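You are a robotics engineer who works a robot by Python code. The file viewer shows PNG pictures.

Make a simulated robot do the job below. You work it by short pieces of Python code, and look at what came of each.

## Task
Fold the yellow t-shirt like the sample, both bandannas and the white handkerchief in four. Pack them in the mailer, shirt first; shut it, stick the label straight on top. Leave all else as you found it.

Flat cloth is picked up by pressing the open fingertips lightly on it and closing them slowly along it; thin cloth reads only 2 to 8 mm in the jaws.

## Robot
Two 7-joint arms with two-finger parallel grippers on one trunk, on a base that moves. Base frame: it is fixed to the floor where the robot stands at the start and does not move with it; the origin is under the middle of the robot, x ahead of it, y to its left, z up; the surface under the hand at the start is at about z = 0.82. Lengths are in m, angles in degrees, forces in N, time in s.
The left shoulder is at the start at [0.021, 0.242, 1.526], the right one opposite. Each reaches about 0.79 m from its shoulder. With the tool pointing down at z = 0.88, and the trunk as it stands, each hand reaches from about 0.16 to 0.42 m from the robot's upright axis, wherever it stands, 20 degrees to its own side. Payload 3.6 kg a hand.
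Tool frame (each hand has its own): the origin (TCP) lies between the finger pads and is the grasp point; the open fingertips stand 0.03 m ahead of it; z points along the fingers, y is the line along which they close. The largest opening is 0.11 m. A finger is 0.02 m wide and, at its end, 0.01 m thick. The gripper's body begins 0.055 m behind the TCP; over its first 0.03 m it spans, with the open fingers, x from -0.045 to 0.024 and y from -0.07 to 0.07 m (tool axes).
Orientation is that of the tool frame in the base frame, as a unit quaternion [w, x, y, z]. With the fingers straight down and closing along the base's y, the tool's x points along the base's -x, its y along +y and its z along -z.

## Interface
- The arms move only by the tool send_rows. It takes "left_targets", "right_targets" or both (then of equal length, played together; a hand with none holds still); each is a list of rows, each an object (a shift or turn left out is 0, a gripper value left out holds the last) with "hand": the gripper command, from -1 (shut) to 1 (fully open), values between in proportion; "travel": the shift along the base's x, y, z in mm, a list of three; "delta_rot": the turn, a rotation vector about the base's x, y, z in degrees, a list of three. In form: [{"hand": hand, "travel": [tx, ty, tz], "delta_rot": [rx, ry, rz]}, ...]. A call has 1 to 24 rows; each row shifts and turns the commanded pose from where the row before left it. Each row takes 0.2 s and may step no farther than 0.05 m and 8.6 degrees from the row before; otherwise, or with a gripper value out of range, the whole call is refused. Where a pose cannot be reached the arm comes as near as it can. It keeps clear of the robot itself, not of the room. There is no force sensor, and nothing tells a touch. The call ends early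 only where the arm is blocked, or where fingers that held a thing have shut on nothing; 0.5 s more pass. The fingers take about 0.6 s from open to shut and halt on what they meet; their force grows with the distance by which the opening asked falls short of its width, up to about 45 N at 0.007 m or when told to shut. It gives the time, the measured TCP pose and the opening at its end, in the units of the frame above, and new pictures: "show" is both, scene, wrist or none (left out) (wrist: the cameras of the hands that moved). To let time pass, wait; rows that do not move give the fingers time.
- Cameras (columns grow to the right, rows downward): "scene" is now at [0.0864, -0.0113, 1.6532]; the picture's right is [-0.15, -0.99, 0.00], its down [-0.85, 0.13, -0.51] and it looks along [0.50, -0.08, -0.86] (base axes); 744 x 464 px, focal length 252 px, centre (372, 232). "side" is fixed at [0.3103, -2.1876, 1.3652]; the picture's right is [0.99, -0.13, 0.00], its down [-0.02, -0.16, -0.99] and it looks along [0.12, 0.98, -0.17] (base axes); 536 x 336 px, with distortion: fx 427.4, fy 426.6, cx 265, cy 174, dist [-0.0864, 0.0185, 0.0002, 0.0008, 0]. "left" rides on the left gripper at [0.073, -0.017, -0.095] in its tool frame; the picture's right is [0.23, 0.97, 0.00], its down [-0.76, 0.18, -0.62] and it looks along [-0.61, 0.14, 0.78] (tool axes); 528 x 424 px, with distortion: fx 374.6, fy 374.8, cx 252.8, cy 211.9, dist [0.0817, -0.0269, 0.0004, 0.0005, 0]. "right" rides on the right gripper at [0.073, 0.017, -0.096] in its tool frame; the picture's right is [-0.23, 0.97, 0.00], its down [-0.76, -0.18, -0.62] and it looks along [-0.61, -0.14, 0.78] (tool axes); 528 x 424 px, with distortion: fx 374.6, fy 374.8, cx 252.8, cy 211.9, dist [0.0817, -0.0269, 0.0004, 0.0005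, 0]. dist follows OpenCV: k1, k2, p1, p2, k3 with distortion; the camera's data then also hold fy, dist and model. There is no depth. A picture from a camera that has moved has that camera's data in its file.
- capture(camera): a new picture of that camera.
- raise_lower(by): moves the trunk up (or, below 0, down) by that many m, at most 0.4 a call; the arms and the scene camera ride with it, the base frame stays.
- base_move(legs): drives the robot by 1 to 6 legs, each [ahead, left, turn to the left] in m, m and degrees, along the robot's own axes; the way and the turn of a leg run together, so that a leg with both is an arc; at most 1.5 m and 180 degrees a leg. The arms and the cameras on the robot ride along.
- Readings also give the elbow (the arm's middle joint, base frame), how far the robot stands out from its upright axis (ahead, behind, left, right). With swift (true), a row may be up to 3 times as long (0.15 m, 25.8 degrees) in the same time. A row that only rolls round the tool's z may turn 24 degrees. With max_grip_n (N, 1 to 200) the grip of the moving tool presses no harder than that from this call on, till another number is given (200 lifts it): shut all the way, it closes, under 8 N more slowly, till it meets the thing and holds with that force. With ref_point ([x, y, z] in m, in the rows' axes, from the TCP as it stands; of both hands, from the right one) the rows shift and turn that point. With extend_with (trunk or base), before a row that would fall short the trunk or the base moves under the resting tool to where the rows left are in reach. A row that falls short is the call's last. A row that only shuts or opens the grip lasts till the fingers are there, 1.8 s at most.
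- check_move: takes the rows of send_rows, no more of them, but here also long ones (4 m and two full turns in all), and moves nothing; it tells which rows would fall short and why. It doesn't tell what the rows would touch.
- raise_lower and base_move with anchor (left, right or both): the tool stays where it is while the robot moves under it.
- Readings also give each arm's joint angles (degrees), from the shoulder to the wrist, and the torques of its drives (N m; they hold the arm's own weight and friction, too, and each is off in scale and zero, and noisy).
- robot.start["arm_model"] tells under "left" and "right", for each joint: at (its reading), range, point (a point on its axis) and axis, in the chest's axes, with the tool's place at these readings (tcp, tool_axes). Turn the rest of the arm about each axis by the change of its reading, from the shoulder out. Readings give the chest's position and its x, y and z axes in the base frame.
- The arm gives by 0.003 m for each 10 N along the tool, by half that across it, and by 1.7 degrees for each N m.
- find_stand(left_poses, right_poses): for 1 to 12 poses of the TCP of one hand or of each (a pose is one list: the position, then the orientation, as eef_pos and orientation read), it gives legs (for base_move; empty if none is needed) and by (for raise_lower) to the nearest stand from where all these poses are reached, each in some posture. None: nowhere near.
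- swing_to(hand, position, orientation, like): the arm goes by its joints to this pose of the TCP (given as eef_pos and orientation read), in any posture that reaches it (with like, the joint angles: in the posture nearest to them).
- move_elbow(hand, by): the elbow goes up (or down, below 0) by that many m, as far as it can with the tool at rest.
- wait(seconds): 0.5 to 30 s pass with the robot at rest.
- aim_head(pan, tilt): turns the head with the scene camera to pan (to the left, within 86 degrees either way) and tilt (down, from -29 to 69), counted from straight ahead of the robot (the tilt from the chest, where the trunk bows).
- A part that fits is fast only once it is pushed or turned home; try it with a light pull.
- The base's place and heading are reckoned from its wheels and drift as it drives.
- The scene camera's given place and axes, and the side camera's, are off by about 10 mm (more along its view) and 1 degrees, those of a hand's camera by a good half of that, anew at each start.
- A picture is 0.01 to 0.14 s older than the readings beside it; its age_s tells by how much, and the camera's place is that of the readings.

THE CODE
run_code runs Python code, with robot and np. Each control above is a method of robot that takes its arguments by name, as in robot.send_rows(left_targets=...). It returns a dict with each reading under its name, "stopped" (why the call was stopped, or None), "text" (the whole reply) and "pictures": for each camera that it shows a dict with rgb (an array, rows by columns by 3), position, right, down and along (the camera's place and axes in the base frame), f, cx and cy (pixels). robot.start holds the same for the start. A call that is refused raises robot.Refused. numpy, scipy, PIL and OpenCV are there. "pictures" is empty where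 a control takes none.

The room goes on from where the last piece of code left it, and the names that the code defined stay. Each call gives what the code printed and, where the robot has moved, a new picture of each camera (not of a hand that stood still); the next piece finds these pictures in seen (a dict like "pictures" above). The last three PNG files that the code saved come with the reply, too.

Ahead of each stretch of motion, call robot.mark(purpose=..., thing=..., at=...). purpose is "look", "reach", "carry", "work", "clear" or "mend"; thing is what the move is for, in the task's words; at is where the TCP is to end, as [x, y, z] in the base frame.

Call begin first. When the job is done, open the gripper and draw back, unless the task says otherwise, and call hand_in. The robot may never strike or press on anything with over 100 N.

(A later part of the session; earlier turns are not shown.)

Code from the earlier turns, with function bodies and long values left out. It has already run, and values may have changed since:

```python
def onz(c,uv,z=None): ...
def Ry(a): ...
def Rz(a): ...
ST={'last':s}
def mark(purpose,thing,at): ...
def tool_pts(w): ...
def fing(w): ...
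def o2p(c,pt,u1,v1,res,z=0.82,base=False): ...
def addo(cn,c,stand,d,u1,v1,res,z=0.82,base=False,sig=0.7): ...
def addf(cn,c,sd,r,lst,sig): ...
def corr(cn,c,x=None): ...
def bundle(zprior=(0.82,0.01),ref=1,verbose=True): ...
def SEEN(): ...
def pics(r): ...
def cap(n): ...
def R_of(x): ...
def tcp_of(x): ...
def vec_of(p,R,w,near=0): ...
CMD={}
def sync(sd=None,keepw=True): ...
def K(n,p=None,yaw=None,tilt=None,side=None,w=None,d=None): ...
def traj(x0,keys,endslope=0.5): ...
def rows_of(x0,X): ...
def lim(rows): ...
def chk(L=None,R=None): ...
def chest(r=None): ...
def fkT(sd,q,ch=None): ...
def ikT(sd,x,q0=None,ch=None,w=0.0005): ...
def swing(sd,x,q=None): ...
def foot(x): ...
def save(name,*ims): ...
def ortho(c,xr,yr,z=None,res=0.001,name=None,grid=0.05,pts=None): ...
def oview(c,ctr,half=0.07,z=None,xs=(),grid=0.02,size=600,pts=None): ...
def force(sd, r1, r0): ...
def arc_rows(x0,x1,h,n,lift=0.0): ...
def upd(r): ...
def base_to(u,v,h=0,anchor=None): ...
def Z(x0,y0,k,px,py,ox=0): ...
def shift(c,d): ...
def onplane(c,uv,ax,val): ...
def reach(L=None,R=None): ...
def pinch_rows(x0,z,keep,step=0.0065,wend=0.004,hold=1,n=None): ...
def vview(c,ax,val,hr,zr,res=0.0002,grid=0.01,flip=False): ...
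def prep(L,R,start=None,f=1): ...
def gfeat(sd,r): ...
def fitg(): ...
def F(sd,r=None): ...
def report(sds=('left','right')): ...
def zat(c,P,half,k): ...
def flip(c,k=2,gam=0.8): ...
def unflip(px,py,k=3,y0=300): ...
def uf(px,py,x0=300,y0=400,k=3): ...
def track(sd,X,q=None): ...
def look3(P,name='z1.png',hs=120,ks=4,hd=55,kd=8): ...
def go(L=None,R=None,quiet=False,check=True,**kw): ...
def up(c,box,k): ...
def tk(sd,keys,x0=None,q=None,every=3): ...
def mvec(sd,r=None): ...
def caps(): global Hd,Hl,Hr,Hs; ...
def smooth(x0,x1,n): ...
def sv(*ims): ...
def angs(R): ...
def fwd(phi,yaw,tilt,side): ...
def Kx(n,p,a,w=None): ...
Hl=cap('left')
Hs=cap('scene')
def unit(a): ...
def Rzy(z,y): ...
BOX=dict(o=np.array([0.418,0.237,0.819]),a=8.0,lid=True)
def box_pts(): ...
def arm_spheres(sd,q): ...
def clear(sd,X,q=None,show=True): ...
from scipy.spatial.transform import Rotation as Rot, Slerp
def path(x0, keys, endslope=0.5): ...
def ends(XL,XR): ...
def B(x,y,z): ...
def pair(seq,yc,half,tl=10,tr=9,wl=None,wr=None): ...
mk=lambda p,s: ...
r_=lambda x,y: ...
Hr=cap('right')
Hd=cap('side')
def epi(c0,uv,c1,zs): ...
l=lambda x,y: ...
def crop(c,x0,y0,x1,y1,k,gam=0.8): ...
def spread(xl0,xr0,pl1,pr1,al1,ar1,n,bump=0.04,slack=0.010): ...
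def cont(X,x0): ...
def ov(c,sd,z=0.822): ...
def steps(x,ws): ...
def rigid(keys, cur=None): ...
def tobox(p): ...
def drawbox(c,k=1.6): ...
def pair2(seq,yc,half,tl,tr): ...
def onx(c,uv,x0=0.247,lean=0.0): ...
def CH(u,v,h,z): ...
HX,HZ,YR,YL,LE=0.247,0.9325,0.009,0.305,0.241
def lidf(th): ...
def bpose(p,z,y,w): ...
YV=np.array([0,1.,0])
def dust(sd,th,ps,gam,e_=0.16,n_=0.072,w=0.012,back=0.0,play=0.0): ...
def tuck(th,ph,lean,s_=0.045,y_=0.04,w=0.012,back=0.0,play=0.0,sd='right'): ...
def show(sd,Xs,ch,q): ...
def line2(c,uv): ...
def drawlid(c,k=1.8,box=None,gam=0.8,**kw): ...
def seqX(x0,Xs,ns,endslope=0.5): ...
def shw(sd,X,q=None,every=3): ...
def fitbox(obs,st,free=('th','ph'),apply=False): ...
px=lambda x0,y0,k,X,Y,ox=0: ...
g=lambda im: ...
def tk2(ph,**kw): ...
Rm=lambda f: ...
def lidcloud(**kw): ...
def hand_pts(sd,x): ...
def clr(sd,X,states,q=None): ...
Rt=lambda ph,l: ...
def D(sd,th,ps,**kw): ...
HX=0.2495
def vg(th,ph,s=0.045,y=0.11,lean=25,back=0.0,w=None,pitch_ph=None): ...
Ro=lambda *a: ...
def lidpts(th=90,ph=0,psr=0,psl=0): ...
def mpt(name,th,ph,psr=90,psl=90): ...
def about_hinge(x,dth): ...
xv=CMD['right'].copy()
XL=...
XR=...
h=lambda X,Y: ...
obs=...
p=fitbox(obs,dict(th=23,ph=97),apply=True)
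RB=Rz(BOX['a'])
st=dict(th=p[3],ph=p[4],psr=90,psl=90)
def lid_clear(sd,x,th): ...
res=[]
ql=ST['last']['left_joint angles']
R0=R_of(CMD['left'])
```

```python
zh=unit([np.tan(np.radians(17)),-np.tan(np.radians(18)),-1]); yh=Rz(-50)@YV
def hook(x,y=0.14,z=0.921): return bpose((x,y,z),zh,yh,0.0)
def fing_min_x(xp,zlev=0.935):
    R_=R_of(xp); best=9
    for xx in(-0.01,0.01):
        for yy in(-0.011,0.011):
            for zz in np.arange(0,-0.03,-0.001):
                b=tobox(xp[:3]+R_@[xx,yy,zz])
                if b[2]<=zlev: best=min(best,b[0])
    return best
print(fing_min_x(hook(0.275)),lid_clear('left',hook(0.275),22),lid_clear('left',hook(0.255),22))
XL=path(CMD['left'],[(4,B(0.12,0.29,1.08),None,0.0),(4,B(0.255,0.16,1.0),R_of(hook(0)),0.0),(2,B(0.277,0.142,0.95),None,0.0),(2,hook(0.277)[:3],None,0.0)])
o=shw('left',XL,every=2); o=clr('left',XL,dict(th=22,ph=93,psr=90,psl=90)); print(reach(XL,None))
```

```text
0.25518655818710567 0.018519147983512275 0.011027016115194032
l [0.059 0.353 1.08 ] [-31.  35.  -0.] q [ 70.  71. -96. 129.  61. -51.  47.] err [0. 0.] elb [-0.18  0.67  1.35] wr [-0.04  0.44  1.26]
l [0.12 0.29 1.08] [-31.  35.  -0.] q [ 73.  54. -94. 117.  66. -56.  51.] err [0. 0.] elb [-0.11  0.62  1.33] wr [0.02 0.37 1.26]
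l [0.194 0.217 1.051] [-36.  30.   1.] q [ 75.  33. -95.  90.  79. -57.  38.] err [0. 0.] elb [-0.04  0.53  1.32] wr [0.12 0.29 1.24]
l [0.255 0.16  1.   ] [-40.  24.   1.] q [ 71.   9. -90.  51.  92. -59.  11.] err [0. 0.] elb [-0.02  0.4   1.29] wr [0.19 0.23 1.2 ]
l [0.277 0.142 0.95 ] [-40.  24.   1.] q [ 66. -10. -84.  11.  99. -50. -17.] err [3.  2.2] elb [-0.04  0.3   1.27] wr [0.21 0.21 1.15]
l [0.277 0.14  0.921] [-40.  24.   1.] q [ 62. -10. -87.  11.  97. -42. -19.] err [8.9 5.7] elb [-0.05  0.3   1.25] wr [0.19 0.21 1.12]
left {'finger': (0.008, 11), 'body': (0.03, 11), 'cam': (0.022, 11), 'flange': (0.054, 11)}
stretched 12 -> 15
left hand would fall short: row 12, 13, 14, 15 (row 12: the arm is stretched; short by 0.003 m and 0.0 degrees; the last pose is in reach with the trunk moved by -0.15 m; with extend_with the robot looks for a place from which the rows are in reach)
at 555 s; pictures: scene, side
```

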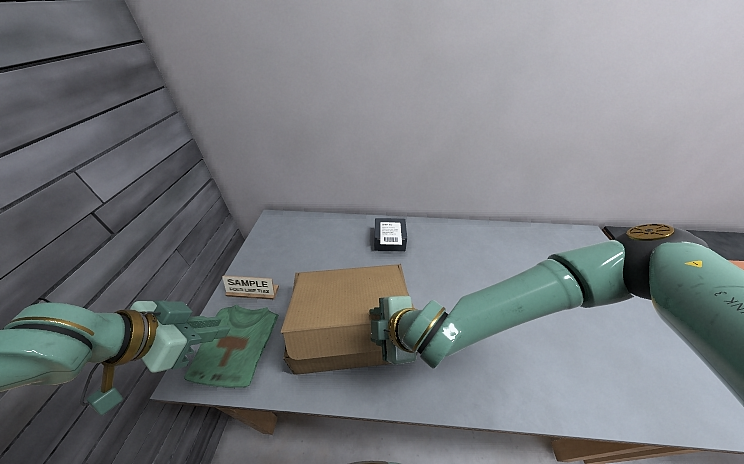

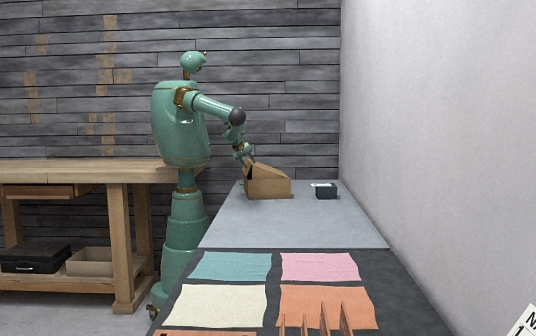

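```python
res=[]
for fl in(20,23,26,30):
  for sl in(5,12,20):
    z=unit([np.tan(np.radians(fl)),-np.tan(np.radians(sl)),-1])
    for roll in(-30,-45,-60,-120,-150):
      for yy in(0.15,0.18):
        x=bpose((0.27,yy,0.927),z,Rz(roll)@YV,0.0); x[:3]+=RB@[0.257-fing_min_x(x),0,0]
        x2=x.copy(); x2[:3]-=RB@[0.006,0,0]; c=lid_clear('left',x2,23)
        if c<0.009: continue
        q,e_,er=ikT('left',x,ql,w=0.002); q,e_,er=ikT('left',x,q,w=0.002)
        if e_<0.3 and q[3]>18: res.append((round(np.degrees(Rot.from_matrix(R_of(x)@R0.T).magnitude())),fl,sl,roll,yy,round(float(tobox(x)[0]),3),round(float(c),3),np.round(q)))
for r in sorted(res,key=lambda r:r[0])[:20]: print(r)
```

```text
(9, 20, 20, -45, 0.18, 0.276, 0.011, array([ 61.,  -3., -75.,  19.,  91., -48., -15.]))
(13, 20, 20, -30, 0.18, 0.275, 0.01, array([ 61.,  -2., -76.,  21.,  90., -48.,  -0.]))
(13, 23, 12, -45, 0.18, 0.276, 0.011, array([ 63.,  -1., -87.,  27.,  80., -48.,   6.]))
(19, 20, 20, -60, 0.18, 0.276, 0.015, array([ 61.,  -3., -75.,  19.,  91., -48., -28.]))
(20, 23, 5, -30, 0.18, 0.275, 0.011, array([ 63.,  -8., -87.,  19.,  76., -52.,  24.]))
(22, 23, 12, -60, 0.18, 0.276, 0.013, array([ 63.,  -1., -87.,  27.,  81., -48.,  -8.]))
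at 555 s; pictures: none, as the robot has not moved
```

```python
zh=unit([np.tan(np.radians(23)),-np.tan(np.radians(12)),-1]); yh=Rz(-54)@YV
def hook(x,y=0.18,z=0.926): return bpose((x,y,z),zh,yh,0.0)
XL=path(CMD['left'],[(4,B(0.13,0.30,1.075),None,0.0),(4,B(0.258,0.195,0.99),R_of(hook(0)),0.0),(2,B(0.275,0.182,0.952),None,0.0),(2,hook(0.275)[:3],None,0.0)])
o=shw('left',XL,every=4); o=clr('left',XL,dict(th=22,ph=93,psr=90,psl=90)); print(fing_min_x(hook(0.275)))
mark('reach','mailer back wall',hook(0.275)[:3])
go(L=XL)
caps()
st=dict(th=21.5,ph=93,psr=90,psl=90)
sv(drawlid(Hl,**st),drawlid(Hd,12,(230,130,310,205),**st))
```

```text
l [0.13  0.3   1.075] [-31.  35.  -0.] q [ 73.  55. -95. 114.  67. -53.  47.] err [0. 0.] elb [-0.11  0.62  1.33] wr [0.03 0.38 1.26]
l [0.258 0.195 0.99 ] [-44.  23.  11.] q [ 72.  14. -97.  59.  80. -56.  21.] err [0. 0.] elb [-0.02  0.43  1.29] wr [0.17 0.24 1.19]
l [0.275 0.18  0.926] [-44.  23.  11.] q [ 64.  -1. -93.  28.  85. -46.  -1.] err [0. 0.] elb [-0.04  0.35  1.25] wr [0.19 0.22 1.12]
left {'finger': (0.009, 11), 'body': (0.021, 11), 'cam': (0.02, 11), 'flange': (0.057, 11)}
0.25521963747755727
stretched 12 -> 14
STOPPED: stopped in row 2 (right hand): the held thing left the tool; the commanded pose is now the measured one
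TEXT: ['stopped in row 2 (right hand): the held thing left the tool; the commanded pose is now the measured one']
L tip [0.427 0.613 1.078] ang [-31.4  34.8   0.1] w 0.0130 | err [-260.3  154.   151.9] F [ 3.7 -1.7 -3. ] 
   q [72.8, 76.0, -100.8, 131.6, 60.1, -47.2, 44.7] elb [0.13 0.88 1.36]
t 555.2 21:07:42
Traceback (most recent call last):
  File "code257", line 6, in <module>
    go(L=XL)
    ~~^^^^^^
  File "code96", line 14, in go
    report(list(X)); sync(); raise RuntimeError('stopped, synced')
                             ^^^^^^^^^^^^^^^^^^^^^^^^^^^^^^^^^^^^^
RuntimeError: stopped, synced
at 555 s; pictures: scene, left, side
```

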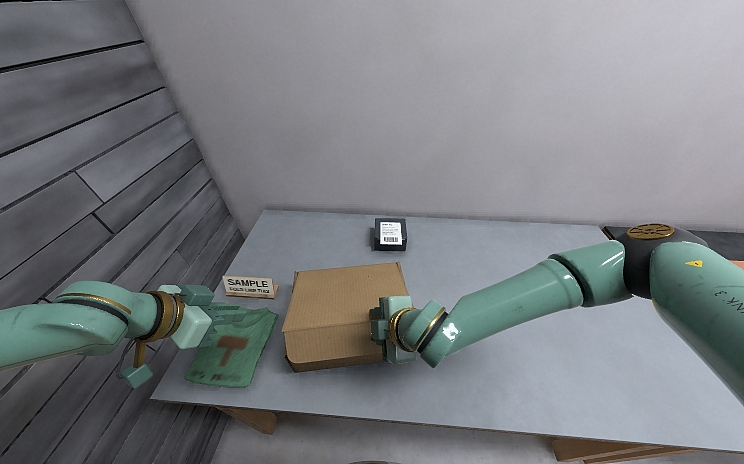

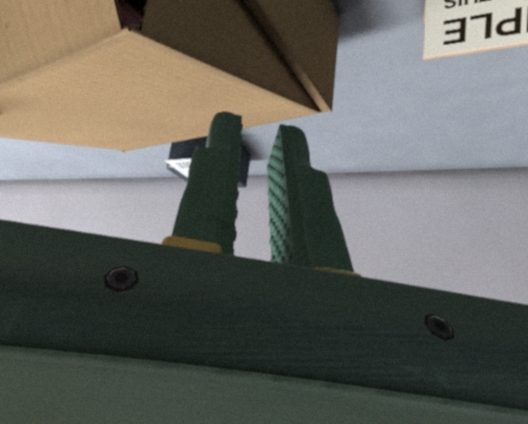

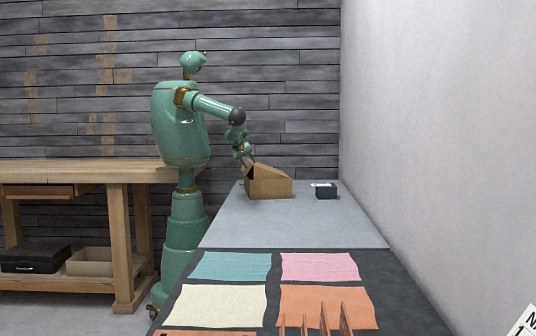

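```python
upd(robot.wait(seconds=1)); report(); caps()
st=dict(th=21,ph=85,psr=90,psl=90)
sv(drawlid(Hr,**st),drawlid(Hl,**st)); sv(drawlid(Hs,5,(260,240,440,400),**st),crop(Hd,230,140,300,205,12,0.7))
```

```text
L tip [0.427 0.614 1.078] ang [-31.5  34.9   0.2] w 0.0126 | err [-0.5  0.3  0. ] F [ 1.9 -0.8 -0.7] 
   q [72.7, 75.9, -100.7, 131.5, 60.0, -47.1, 44.7] elb [0.13 0.88 1.36]
R tip [0.457 0.347 1.01 ] ang [108.1  17.6 -32.3] w 0.0450 | err [-1.8  0.2  0.9] F [-1.3 -0.5  2.5] 
   q [74.6, 29.3, -116.1, 119.7, 38.3, -67.8, 40.1] elb [ 0.41 -0.    1.3 ]
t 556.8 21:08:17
at 557 s; pictures: scene, side, p142.png, p143.png
```

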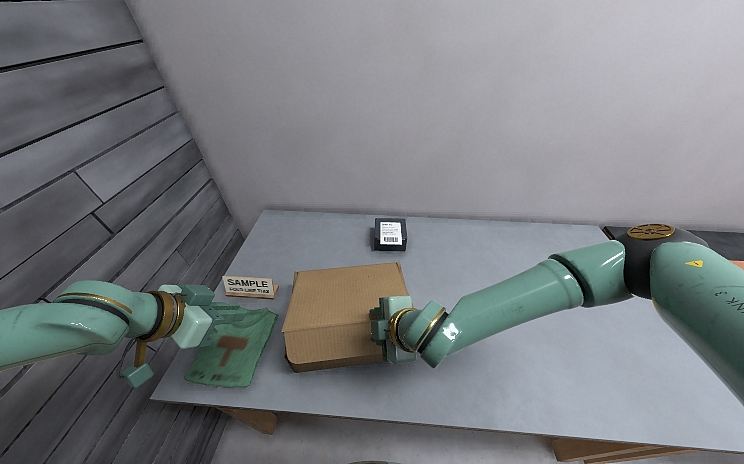

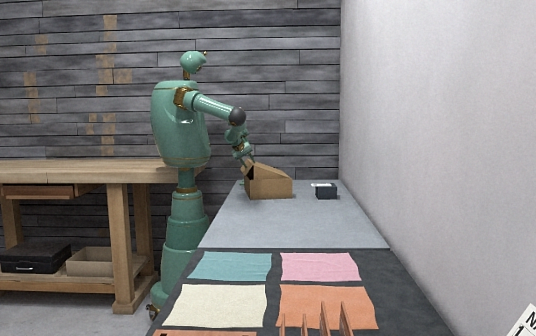

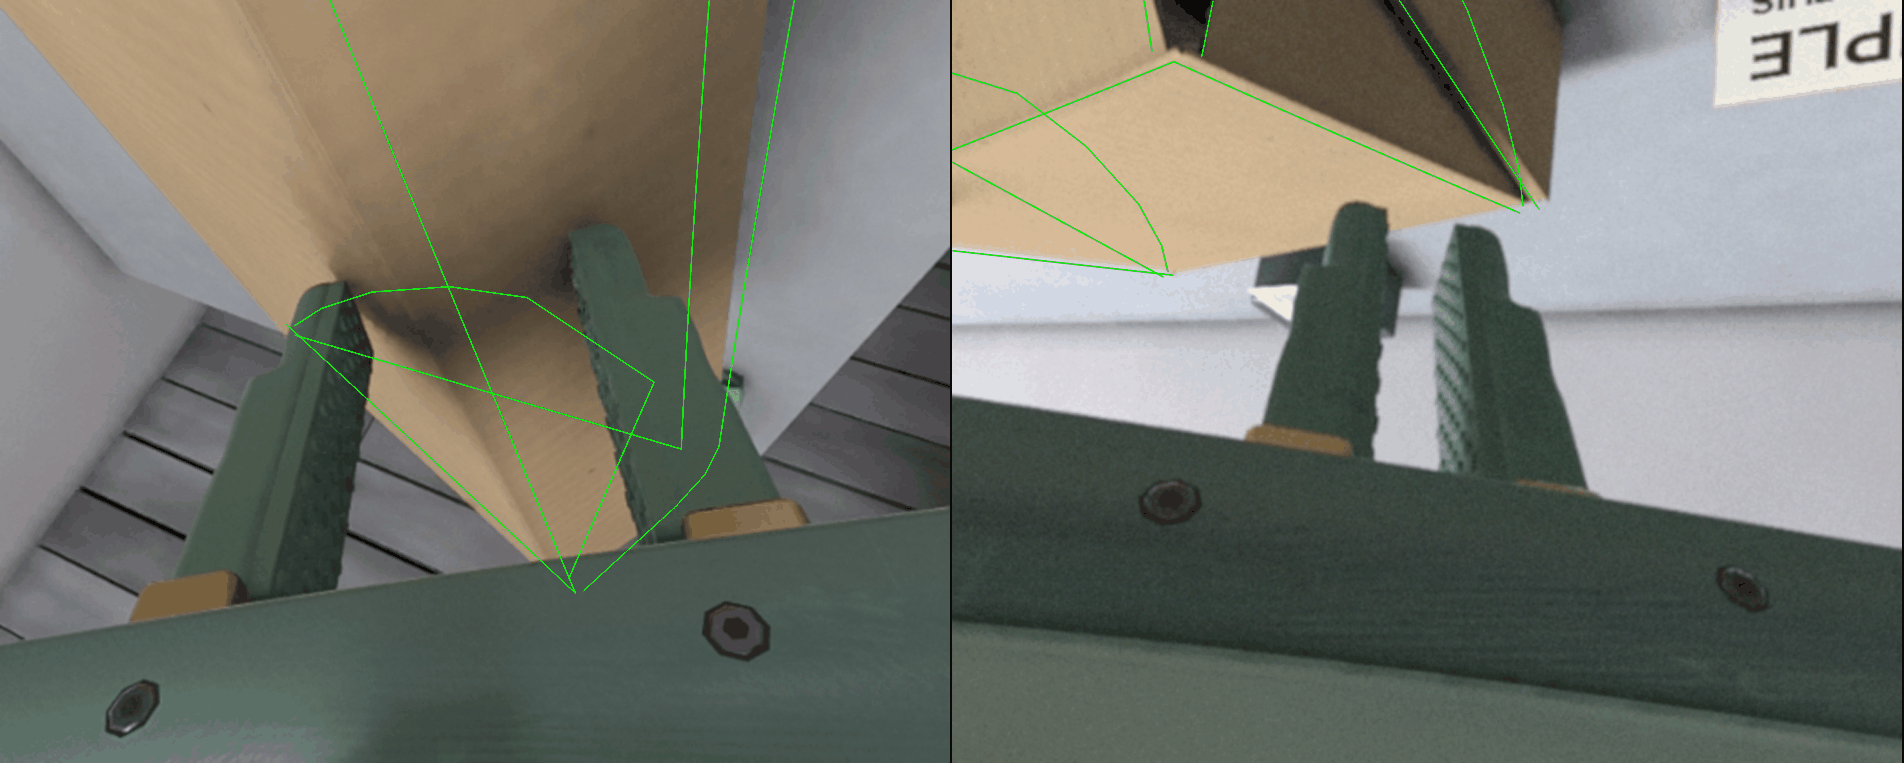

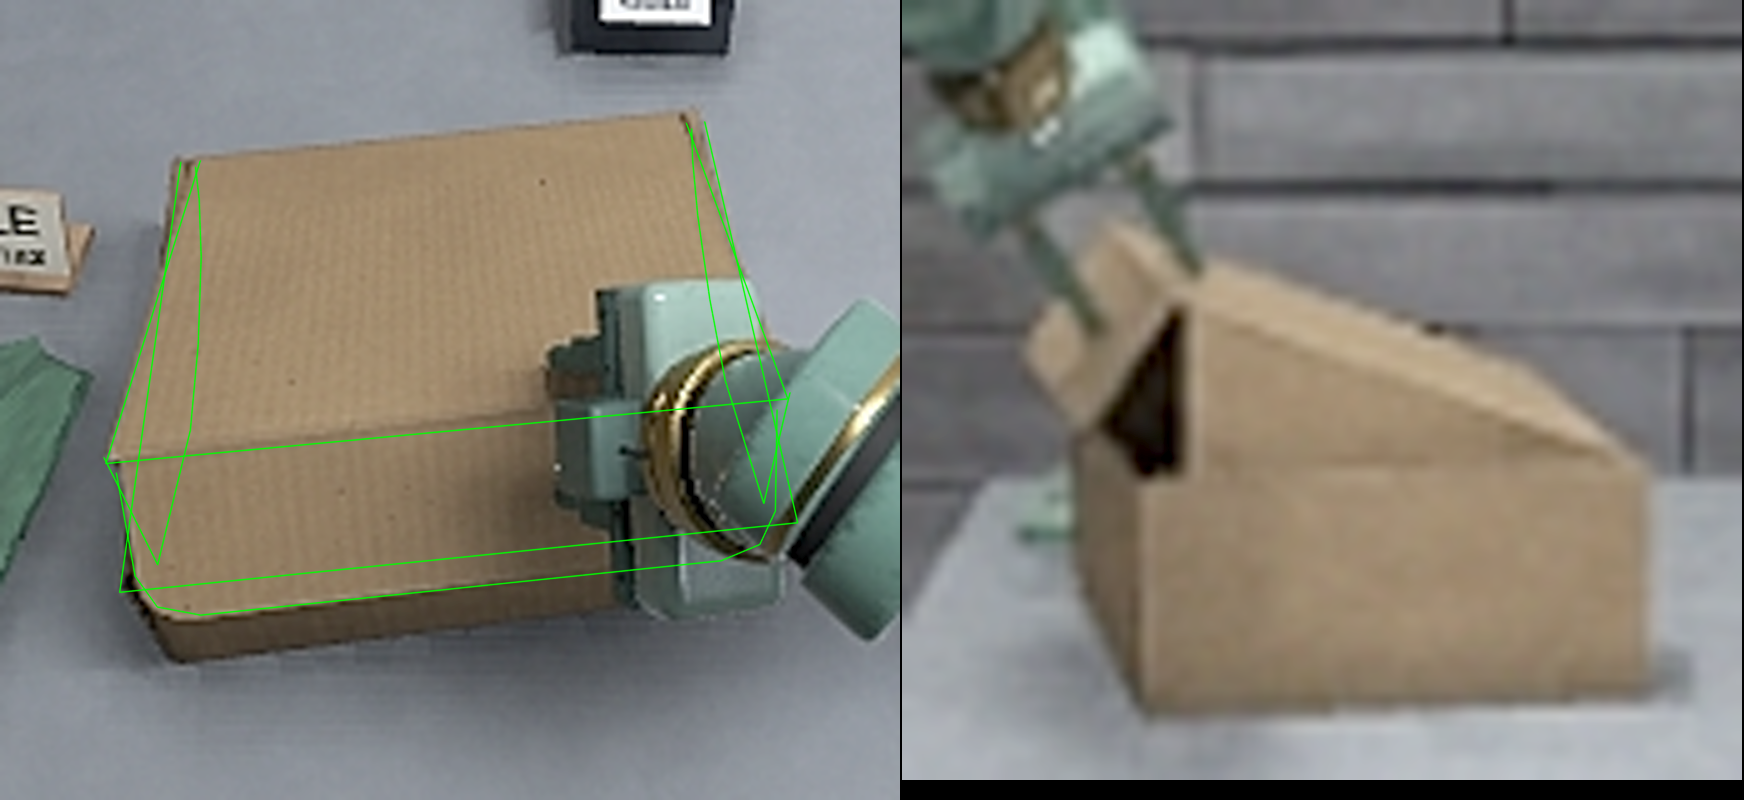

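```python
h=lambda X,Y: px(260,240,5,X,Y)
obs=[(Hs,'BL',h(172,159),1),(Hs,'BR',h(699,110),1),(Hs,'FL',h(124,580),1),(Hs,'FLb',h(177,661),1),(Hs,'fL',h(112,461),0.7),(Hs,'tL',h(200,617),0.5),(Hl,'fL',px(0,0,1.8,1178,52,952),0.3),(Hl,'BL',px(0,0,1.8,1548,200,952),0.3),(Hd,'BRb',px(230,140,12,1648+9,697,902),0.7),(Hd,'FRb',px(230,140,12,1147+5,712,902),0.7)]
p=fitbox(obs,dict(th=21,ph=78),apply=True); RB=Rz(BOX['a']); A_=BOX['a']
CMD['left'][6]=0.0126
mark('reach','mailer back wall',B(0.275,0.14,0.921))
r=upd(robot.raise_lower(by=-0.10,anchor='both')); print(r['stopped']); sync(); report()
caps(); st=dict(th=p[3],ph=p[4],psr=90,psl=90)
sv(drawlid(Hr,**st),drawlid(Hs,4,(230,200,460,430),**st))
zh=unit([np.tan(np.radians(17)),-np.tan(np.radians(18)),-1]); yh=Rz(-52)@YV
def hook(x,y=0.135,z=0.921): return bpose((x,y,z),zh,yh,0.0)
XL=path(CMD['left'],[(4,B(0.13,0.27,1.07),None,0.0),(4,B(0.258,0.155,0.99),R_of(hook(0)),0.0),(2,B(0.277,0.138,0.95),None,0.0),(2,hook(0.277)[:3],None,0.0)])
o=shw('left',XL,every=4); o=clr('left',XL,dict(th=22,ph=80,psr=90,psl=90)); print(fing_min_x(hook(0.277)),reach(XL,None))
```

```text
box [0.456 0.236] 10.72 {'th': np.float64(19.8), 'ph': np.float64(80.8)} res [ 0.6 -0.4 -0.7 -0.3 -0.1  0.7 -0.5  0.5 -0.1  0.2  0.6  0.1  0.1  0.1 -0.4  1.7  0.4 -0.1  0.   0.4]
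STOPPED: the arm was blocked (the scanner: something stands in the trunk's way); the commanded pose is now the measured one
the arm was blocked (the scanner: something stands in the trunk's way); the commanded pose is now the measured one
L tip [0.426 0.614 1.079] ang [-31.5  35.    0.2] w 0.0126 | err [0. 0. 0.] F [-1.1  0.6  2.3] 
   q [75.7, 78.1, -98.7, 134.5, 65.7, -50.6, 43.6] elb [0.13 0.88 1.34]
R tip [0.457 0.347 1.01 ] ang [108.1  17.5 -32.4] w 0.0450 | err [0. 0. 0.] F [0.2 0.5 0.6] 
   q [78.0, 30.1, -115.1, 123.5, 42.2, -70.5, 40.8] elb [ 0.42 -0.01  1.29]
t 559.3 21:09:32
l [0.13 0.27 1.07] [-31.  35.   0.] q [ 78.  51. -96. 115.  68. -57.  54.] err [0. 0.] elb [-0.08  0.61  1.32] wr [0.04 0.35 1.25]
l [0.258 0.155 0.99 ] [-41.  24.   2.] q [ 73.   9. -92.  50.  94. -59.  11.] err [0. 0.] elb [-0.01  0.4   1.27] wr [0.2  0.22 1.19]
l [0.277 0.135 0.921] [-41.  24.   2.] q [ 66. -10. -87.  11. 100. -47. -18.] err [5.2 3.7] elb [-0.05  0.3   1.24] wr [0.2  0.2  1.12]
left {'finger': (0.008, 11), 'body': (0.029, 11), 'cam': (0.023, 11), 'flange': (0.056, 11)}
stretched 12 -> 14
0.25723013569849107 left hand would fall short: row 13, 14 (row 13: the arm is stretched; short by 0.012 m and 0.0 degrees; the last pose is in reach with the trunk moved by -0.15 m; with extend_with the robot looks for a place from which the rows are in reach)
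at 559 s; pictures: scene, side, p144.png
```

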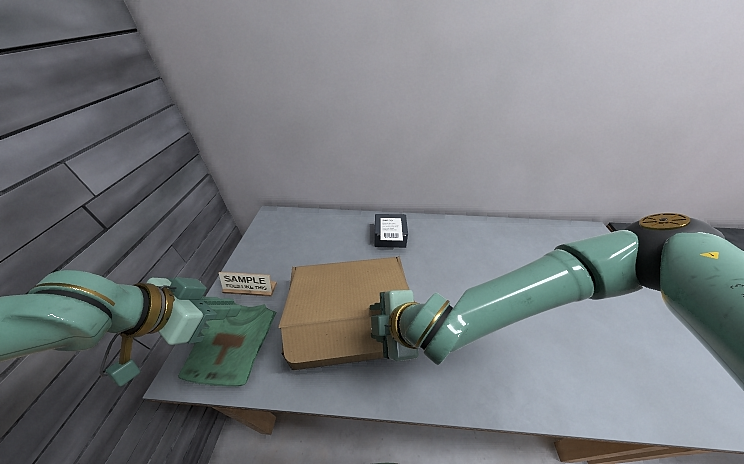

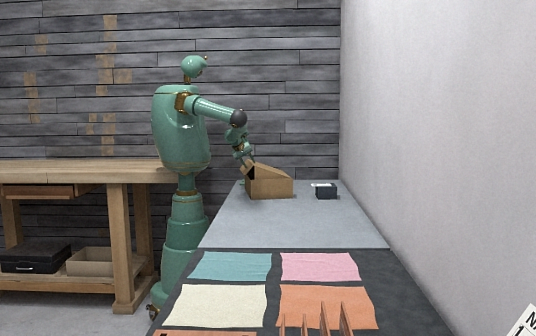

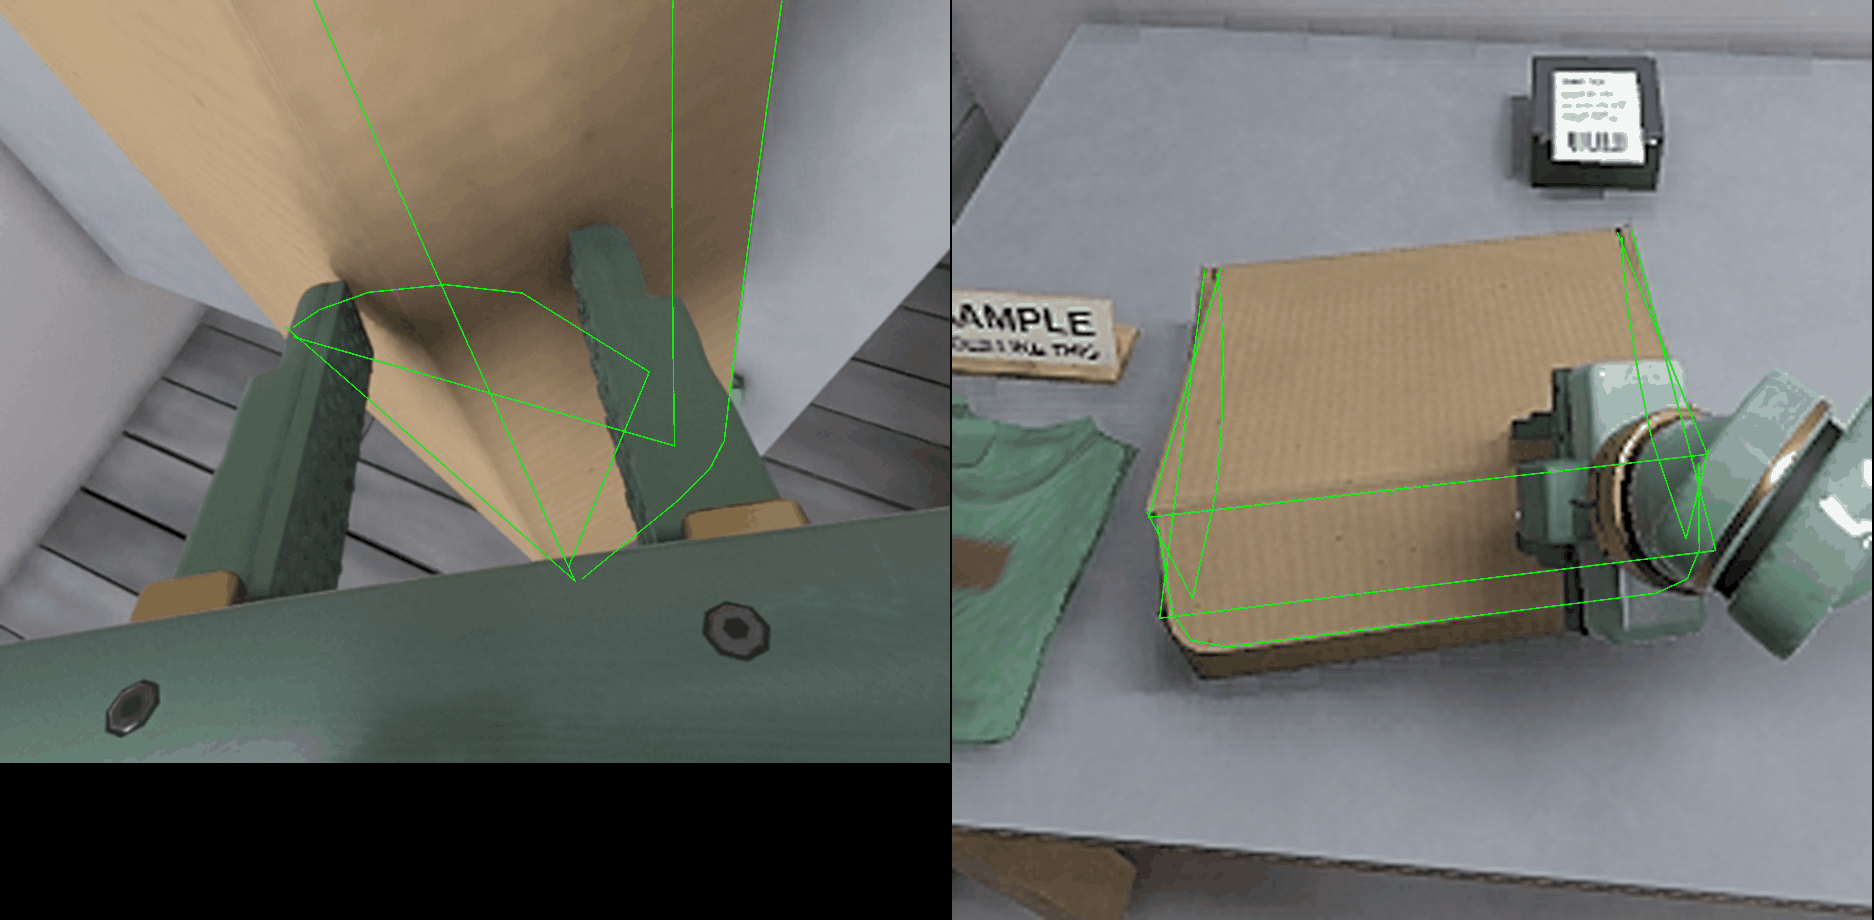

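```python
print(ST['last']['text'][-500:])
sv(crop(Hd,110,120,250,230,10,0.6))
mark('look','workbench beside the trunk',(0,0.6,0.9))
r=upd(robot.aim_head(pan=86,tilt=62)); Hb=cap('scene')
sv(crop(Hb,0,0,744,464,2,0.6))
```

```text
: [12.61, 0.41, 6.11, 2.33, -0.38, -0.23, -0.04]
right_elbow: [0.4149, -0.071, 1.2931]
trunk travel left (down, up): [-0.484, 0.279]
robot x, y, heading: [0.1227, 0.3164, -1.9]
stands out: [0.41, 0.32, 0.61, 0.44]
chest position: [0.1357, 0.3141, 1.373]
chest axes: [[0.9989, -0.0329, -0.0324], [0.0329, 0.9995, -0.0001], [0.0324, -0.001, 0.9995]]
head pan, tilt: [-4.0, 44.0]
stopped: the arm was blocked (the scanner: something stands in the trunk's way); the commanded pose is now the measured one
at 561 s; pictures: scene, side, p145.png, p146.png
```

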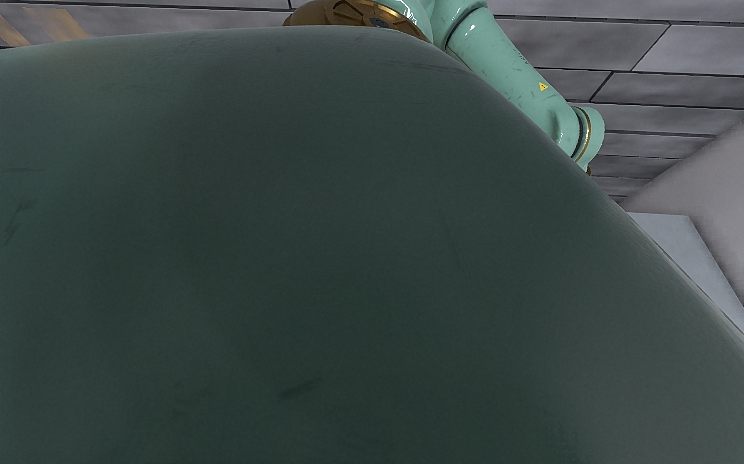

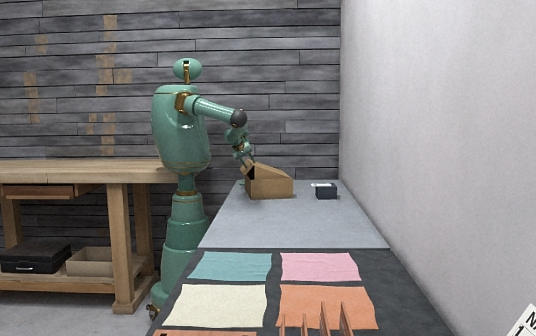

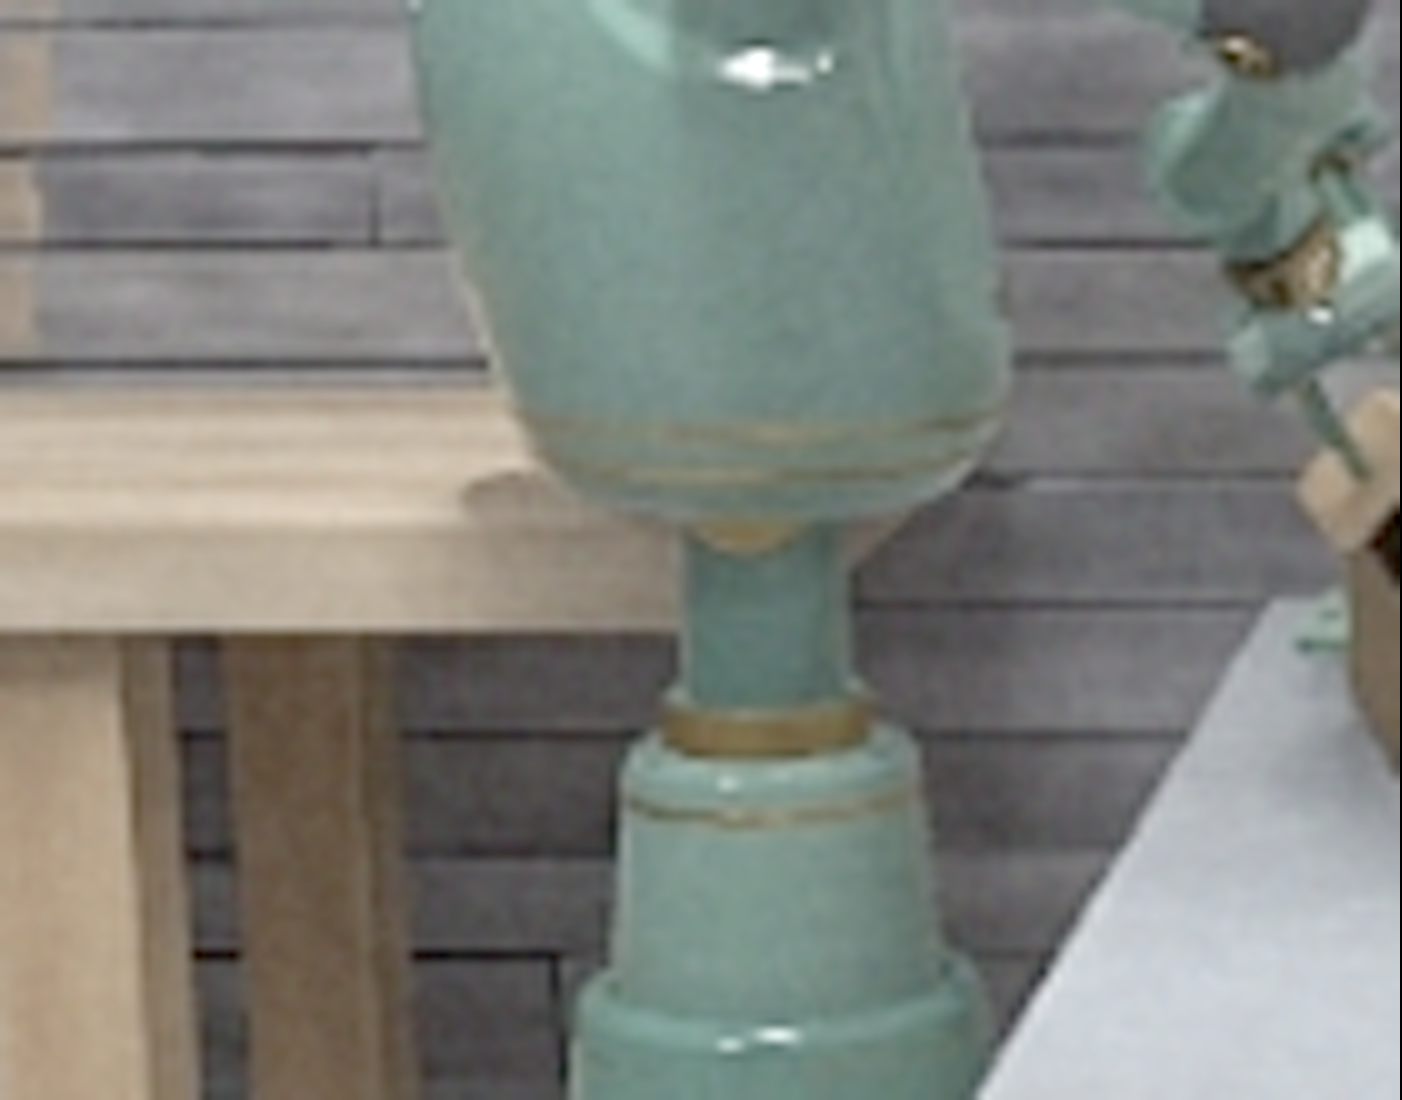

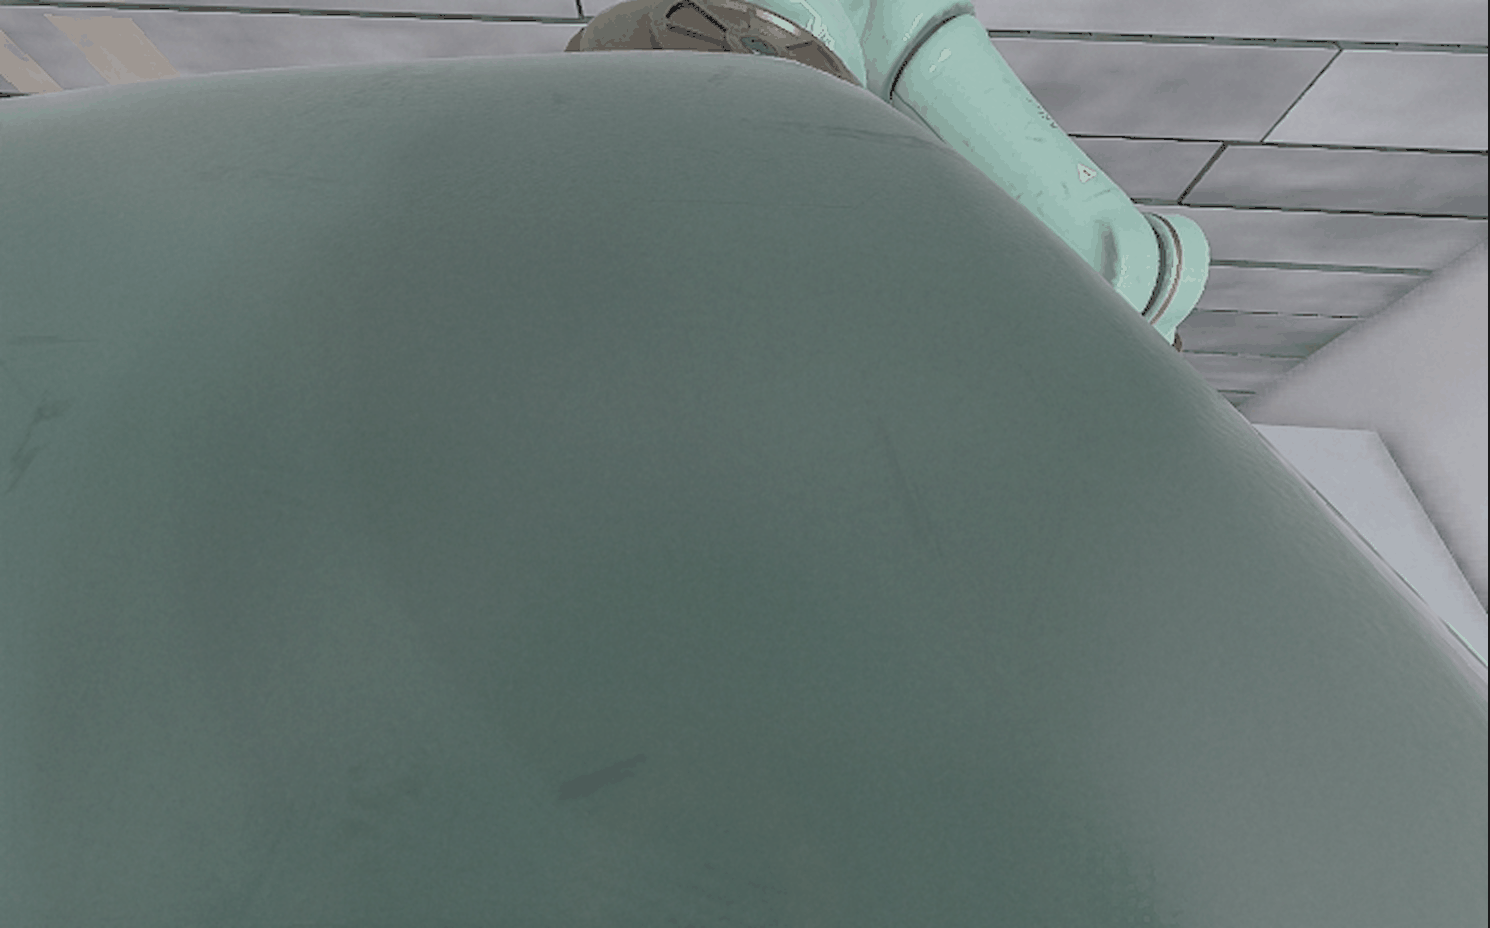

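```python
for uv in[(140,172),(140,183),(178,172)]: print(np.round(onplane(Hd,uv,1,0.41),3))
for uv in[(140,159),(203,163),(197,174)]: print(np.round(onz(Hd,[uv],0.965)[0],3))
r=upd(robot.aim_head(pan=-4,tilt=44))
zh=unit([np.tan(np.radians(23)),-np.tan(np.radians(12)),-1]); yh=Rz(-54)@YV
def hook(x,y=0.175,z=0.926): return bpose((x,y,z),zh,yh,0.0)
XL=path(CMD['left'],[(4,B(0.13,0.29,1.07),None,0.0),(4,B(0.258,0.19,0.99),R_of(hook(0)),0.0),(2,B(0.276,0.177,0.952),None,0.0),(2,hook(0.276)[:3],None,0.0)])
o=shw('left',XL,every=4); o=clr('left',XL,dict(th=21,ph=80,psr=90,psl=90)); print(fing_min_x(hook(0.276)),reach(XL,None))
caps(); st=dict(th=20,ph=80,psr=90,psl=90)
sv(drawlid(Hs,5,(260,240,440,400),**st),drawlid(Hl,**st))
```

```text
[[-0.23   0.41   0.952]]
[[-0.234  0.41   0.883]]
[[0.008 0.41  0.951]]
[-0.402  0.923  0.965]
[0.109 0.694 0.965]
[0.157 0.252 0.965]
l [0.13 0.29 1.07] [-31.  35.   0.] q [ 78.  54. -97. 116.  69. -55.  50.] err [0. 0.] elb [-0.09  0.62  1.32] wr [0.04 0.37 1.25]
l [0.258 0.19  0.99 ] [-43.  23.  11.] q [ 75.  15. -98.  62.  82. -58.  25.] err [0. 0.] elb [-0.01  0.43  1.28] wr [0.17 0.23 1.19]
l [0.276 0.175 0.926] [-43.  23.  11.] q [ 68.   2. -96.  35.  85. -49.   7.] err [0. 0.] elb [-0.03  0.37  1.24] wr [0.19 0.22 1.12]
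left {'finger': (0.009, 11), 'body': (0.023, 11), 'cam': (0.022, 11), 'flange': (0.059, 11)}
stretched 12 -> 14
0.2562196374775574 every row is in reach
at 563 s; pictures: scene, side, p147.png
```

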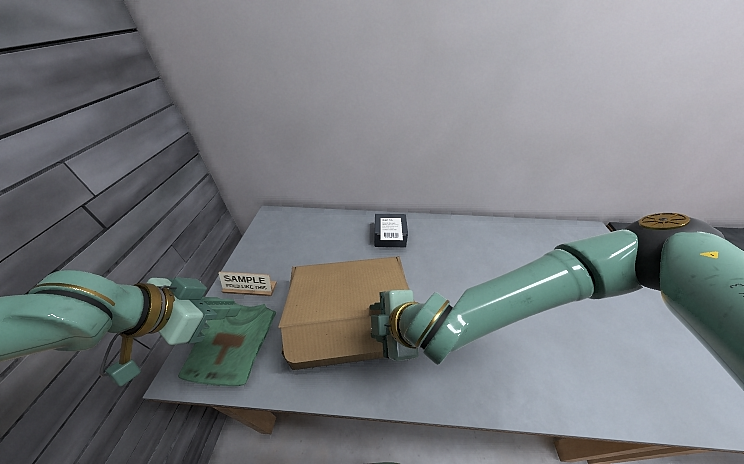

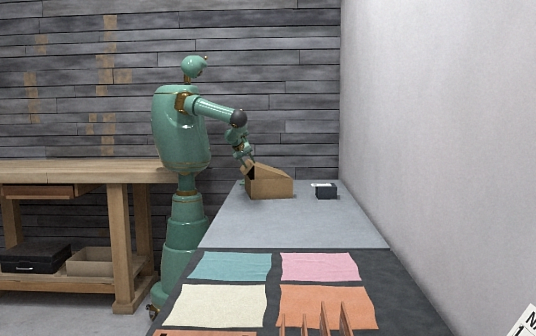

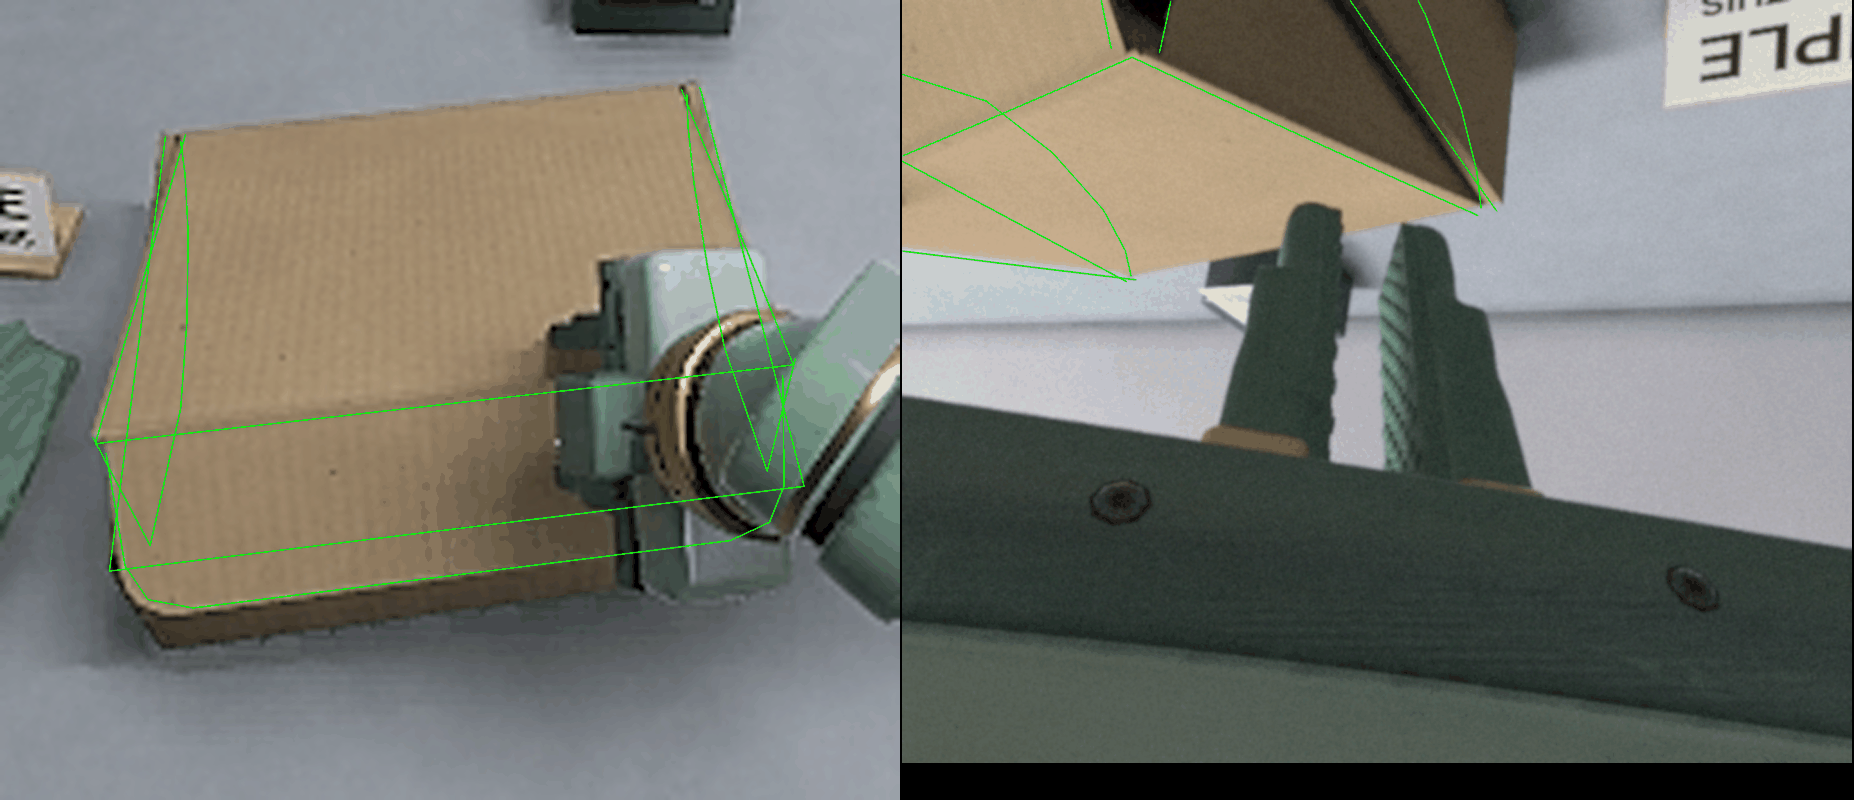

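```python
def hook(x,y=0.165,z=0.926): return bpose((x,y,z),zh,yh,0.0)
XL=path(CMD['left'],[(4,B(0.13,0.285,1.07),None,0.0),(4,B(0.258,0.18,0.99),R_of(hook(0)),0.0),(2,B(0.279,0.167,0.952),None,0.0),(2,hook(0.279)[:3],None,0.0)])
mark('reach','mailer back wall',hook(0.279)[:3])
go(L=XL)
caps()
sv(drawlid(Hl,**st),drawlid(Hd,12,(230,130,310,205),**st))
```

```text
stretched 12 -> 14
L tip [0.699 0.45  0.925] ang [-43.   22.8  11. ] w 0.0000 | err [-0.4 -0.4 -0.5] F [ 1.6 -1.2 -1.3] 
   q [67.6, -0.8, -94.1, 31.2, 85.9, -50.1, 4.5] elb [0.36 0.57 1.24]
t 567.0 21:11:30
at 567 s; pictures: scene, left, side, p148.png
```

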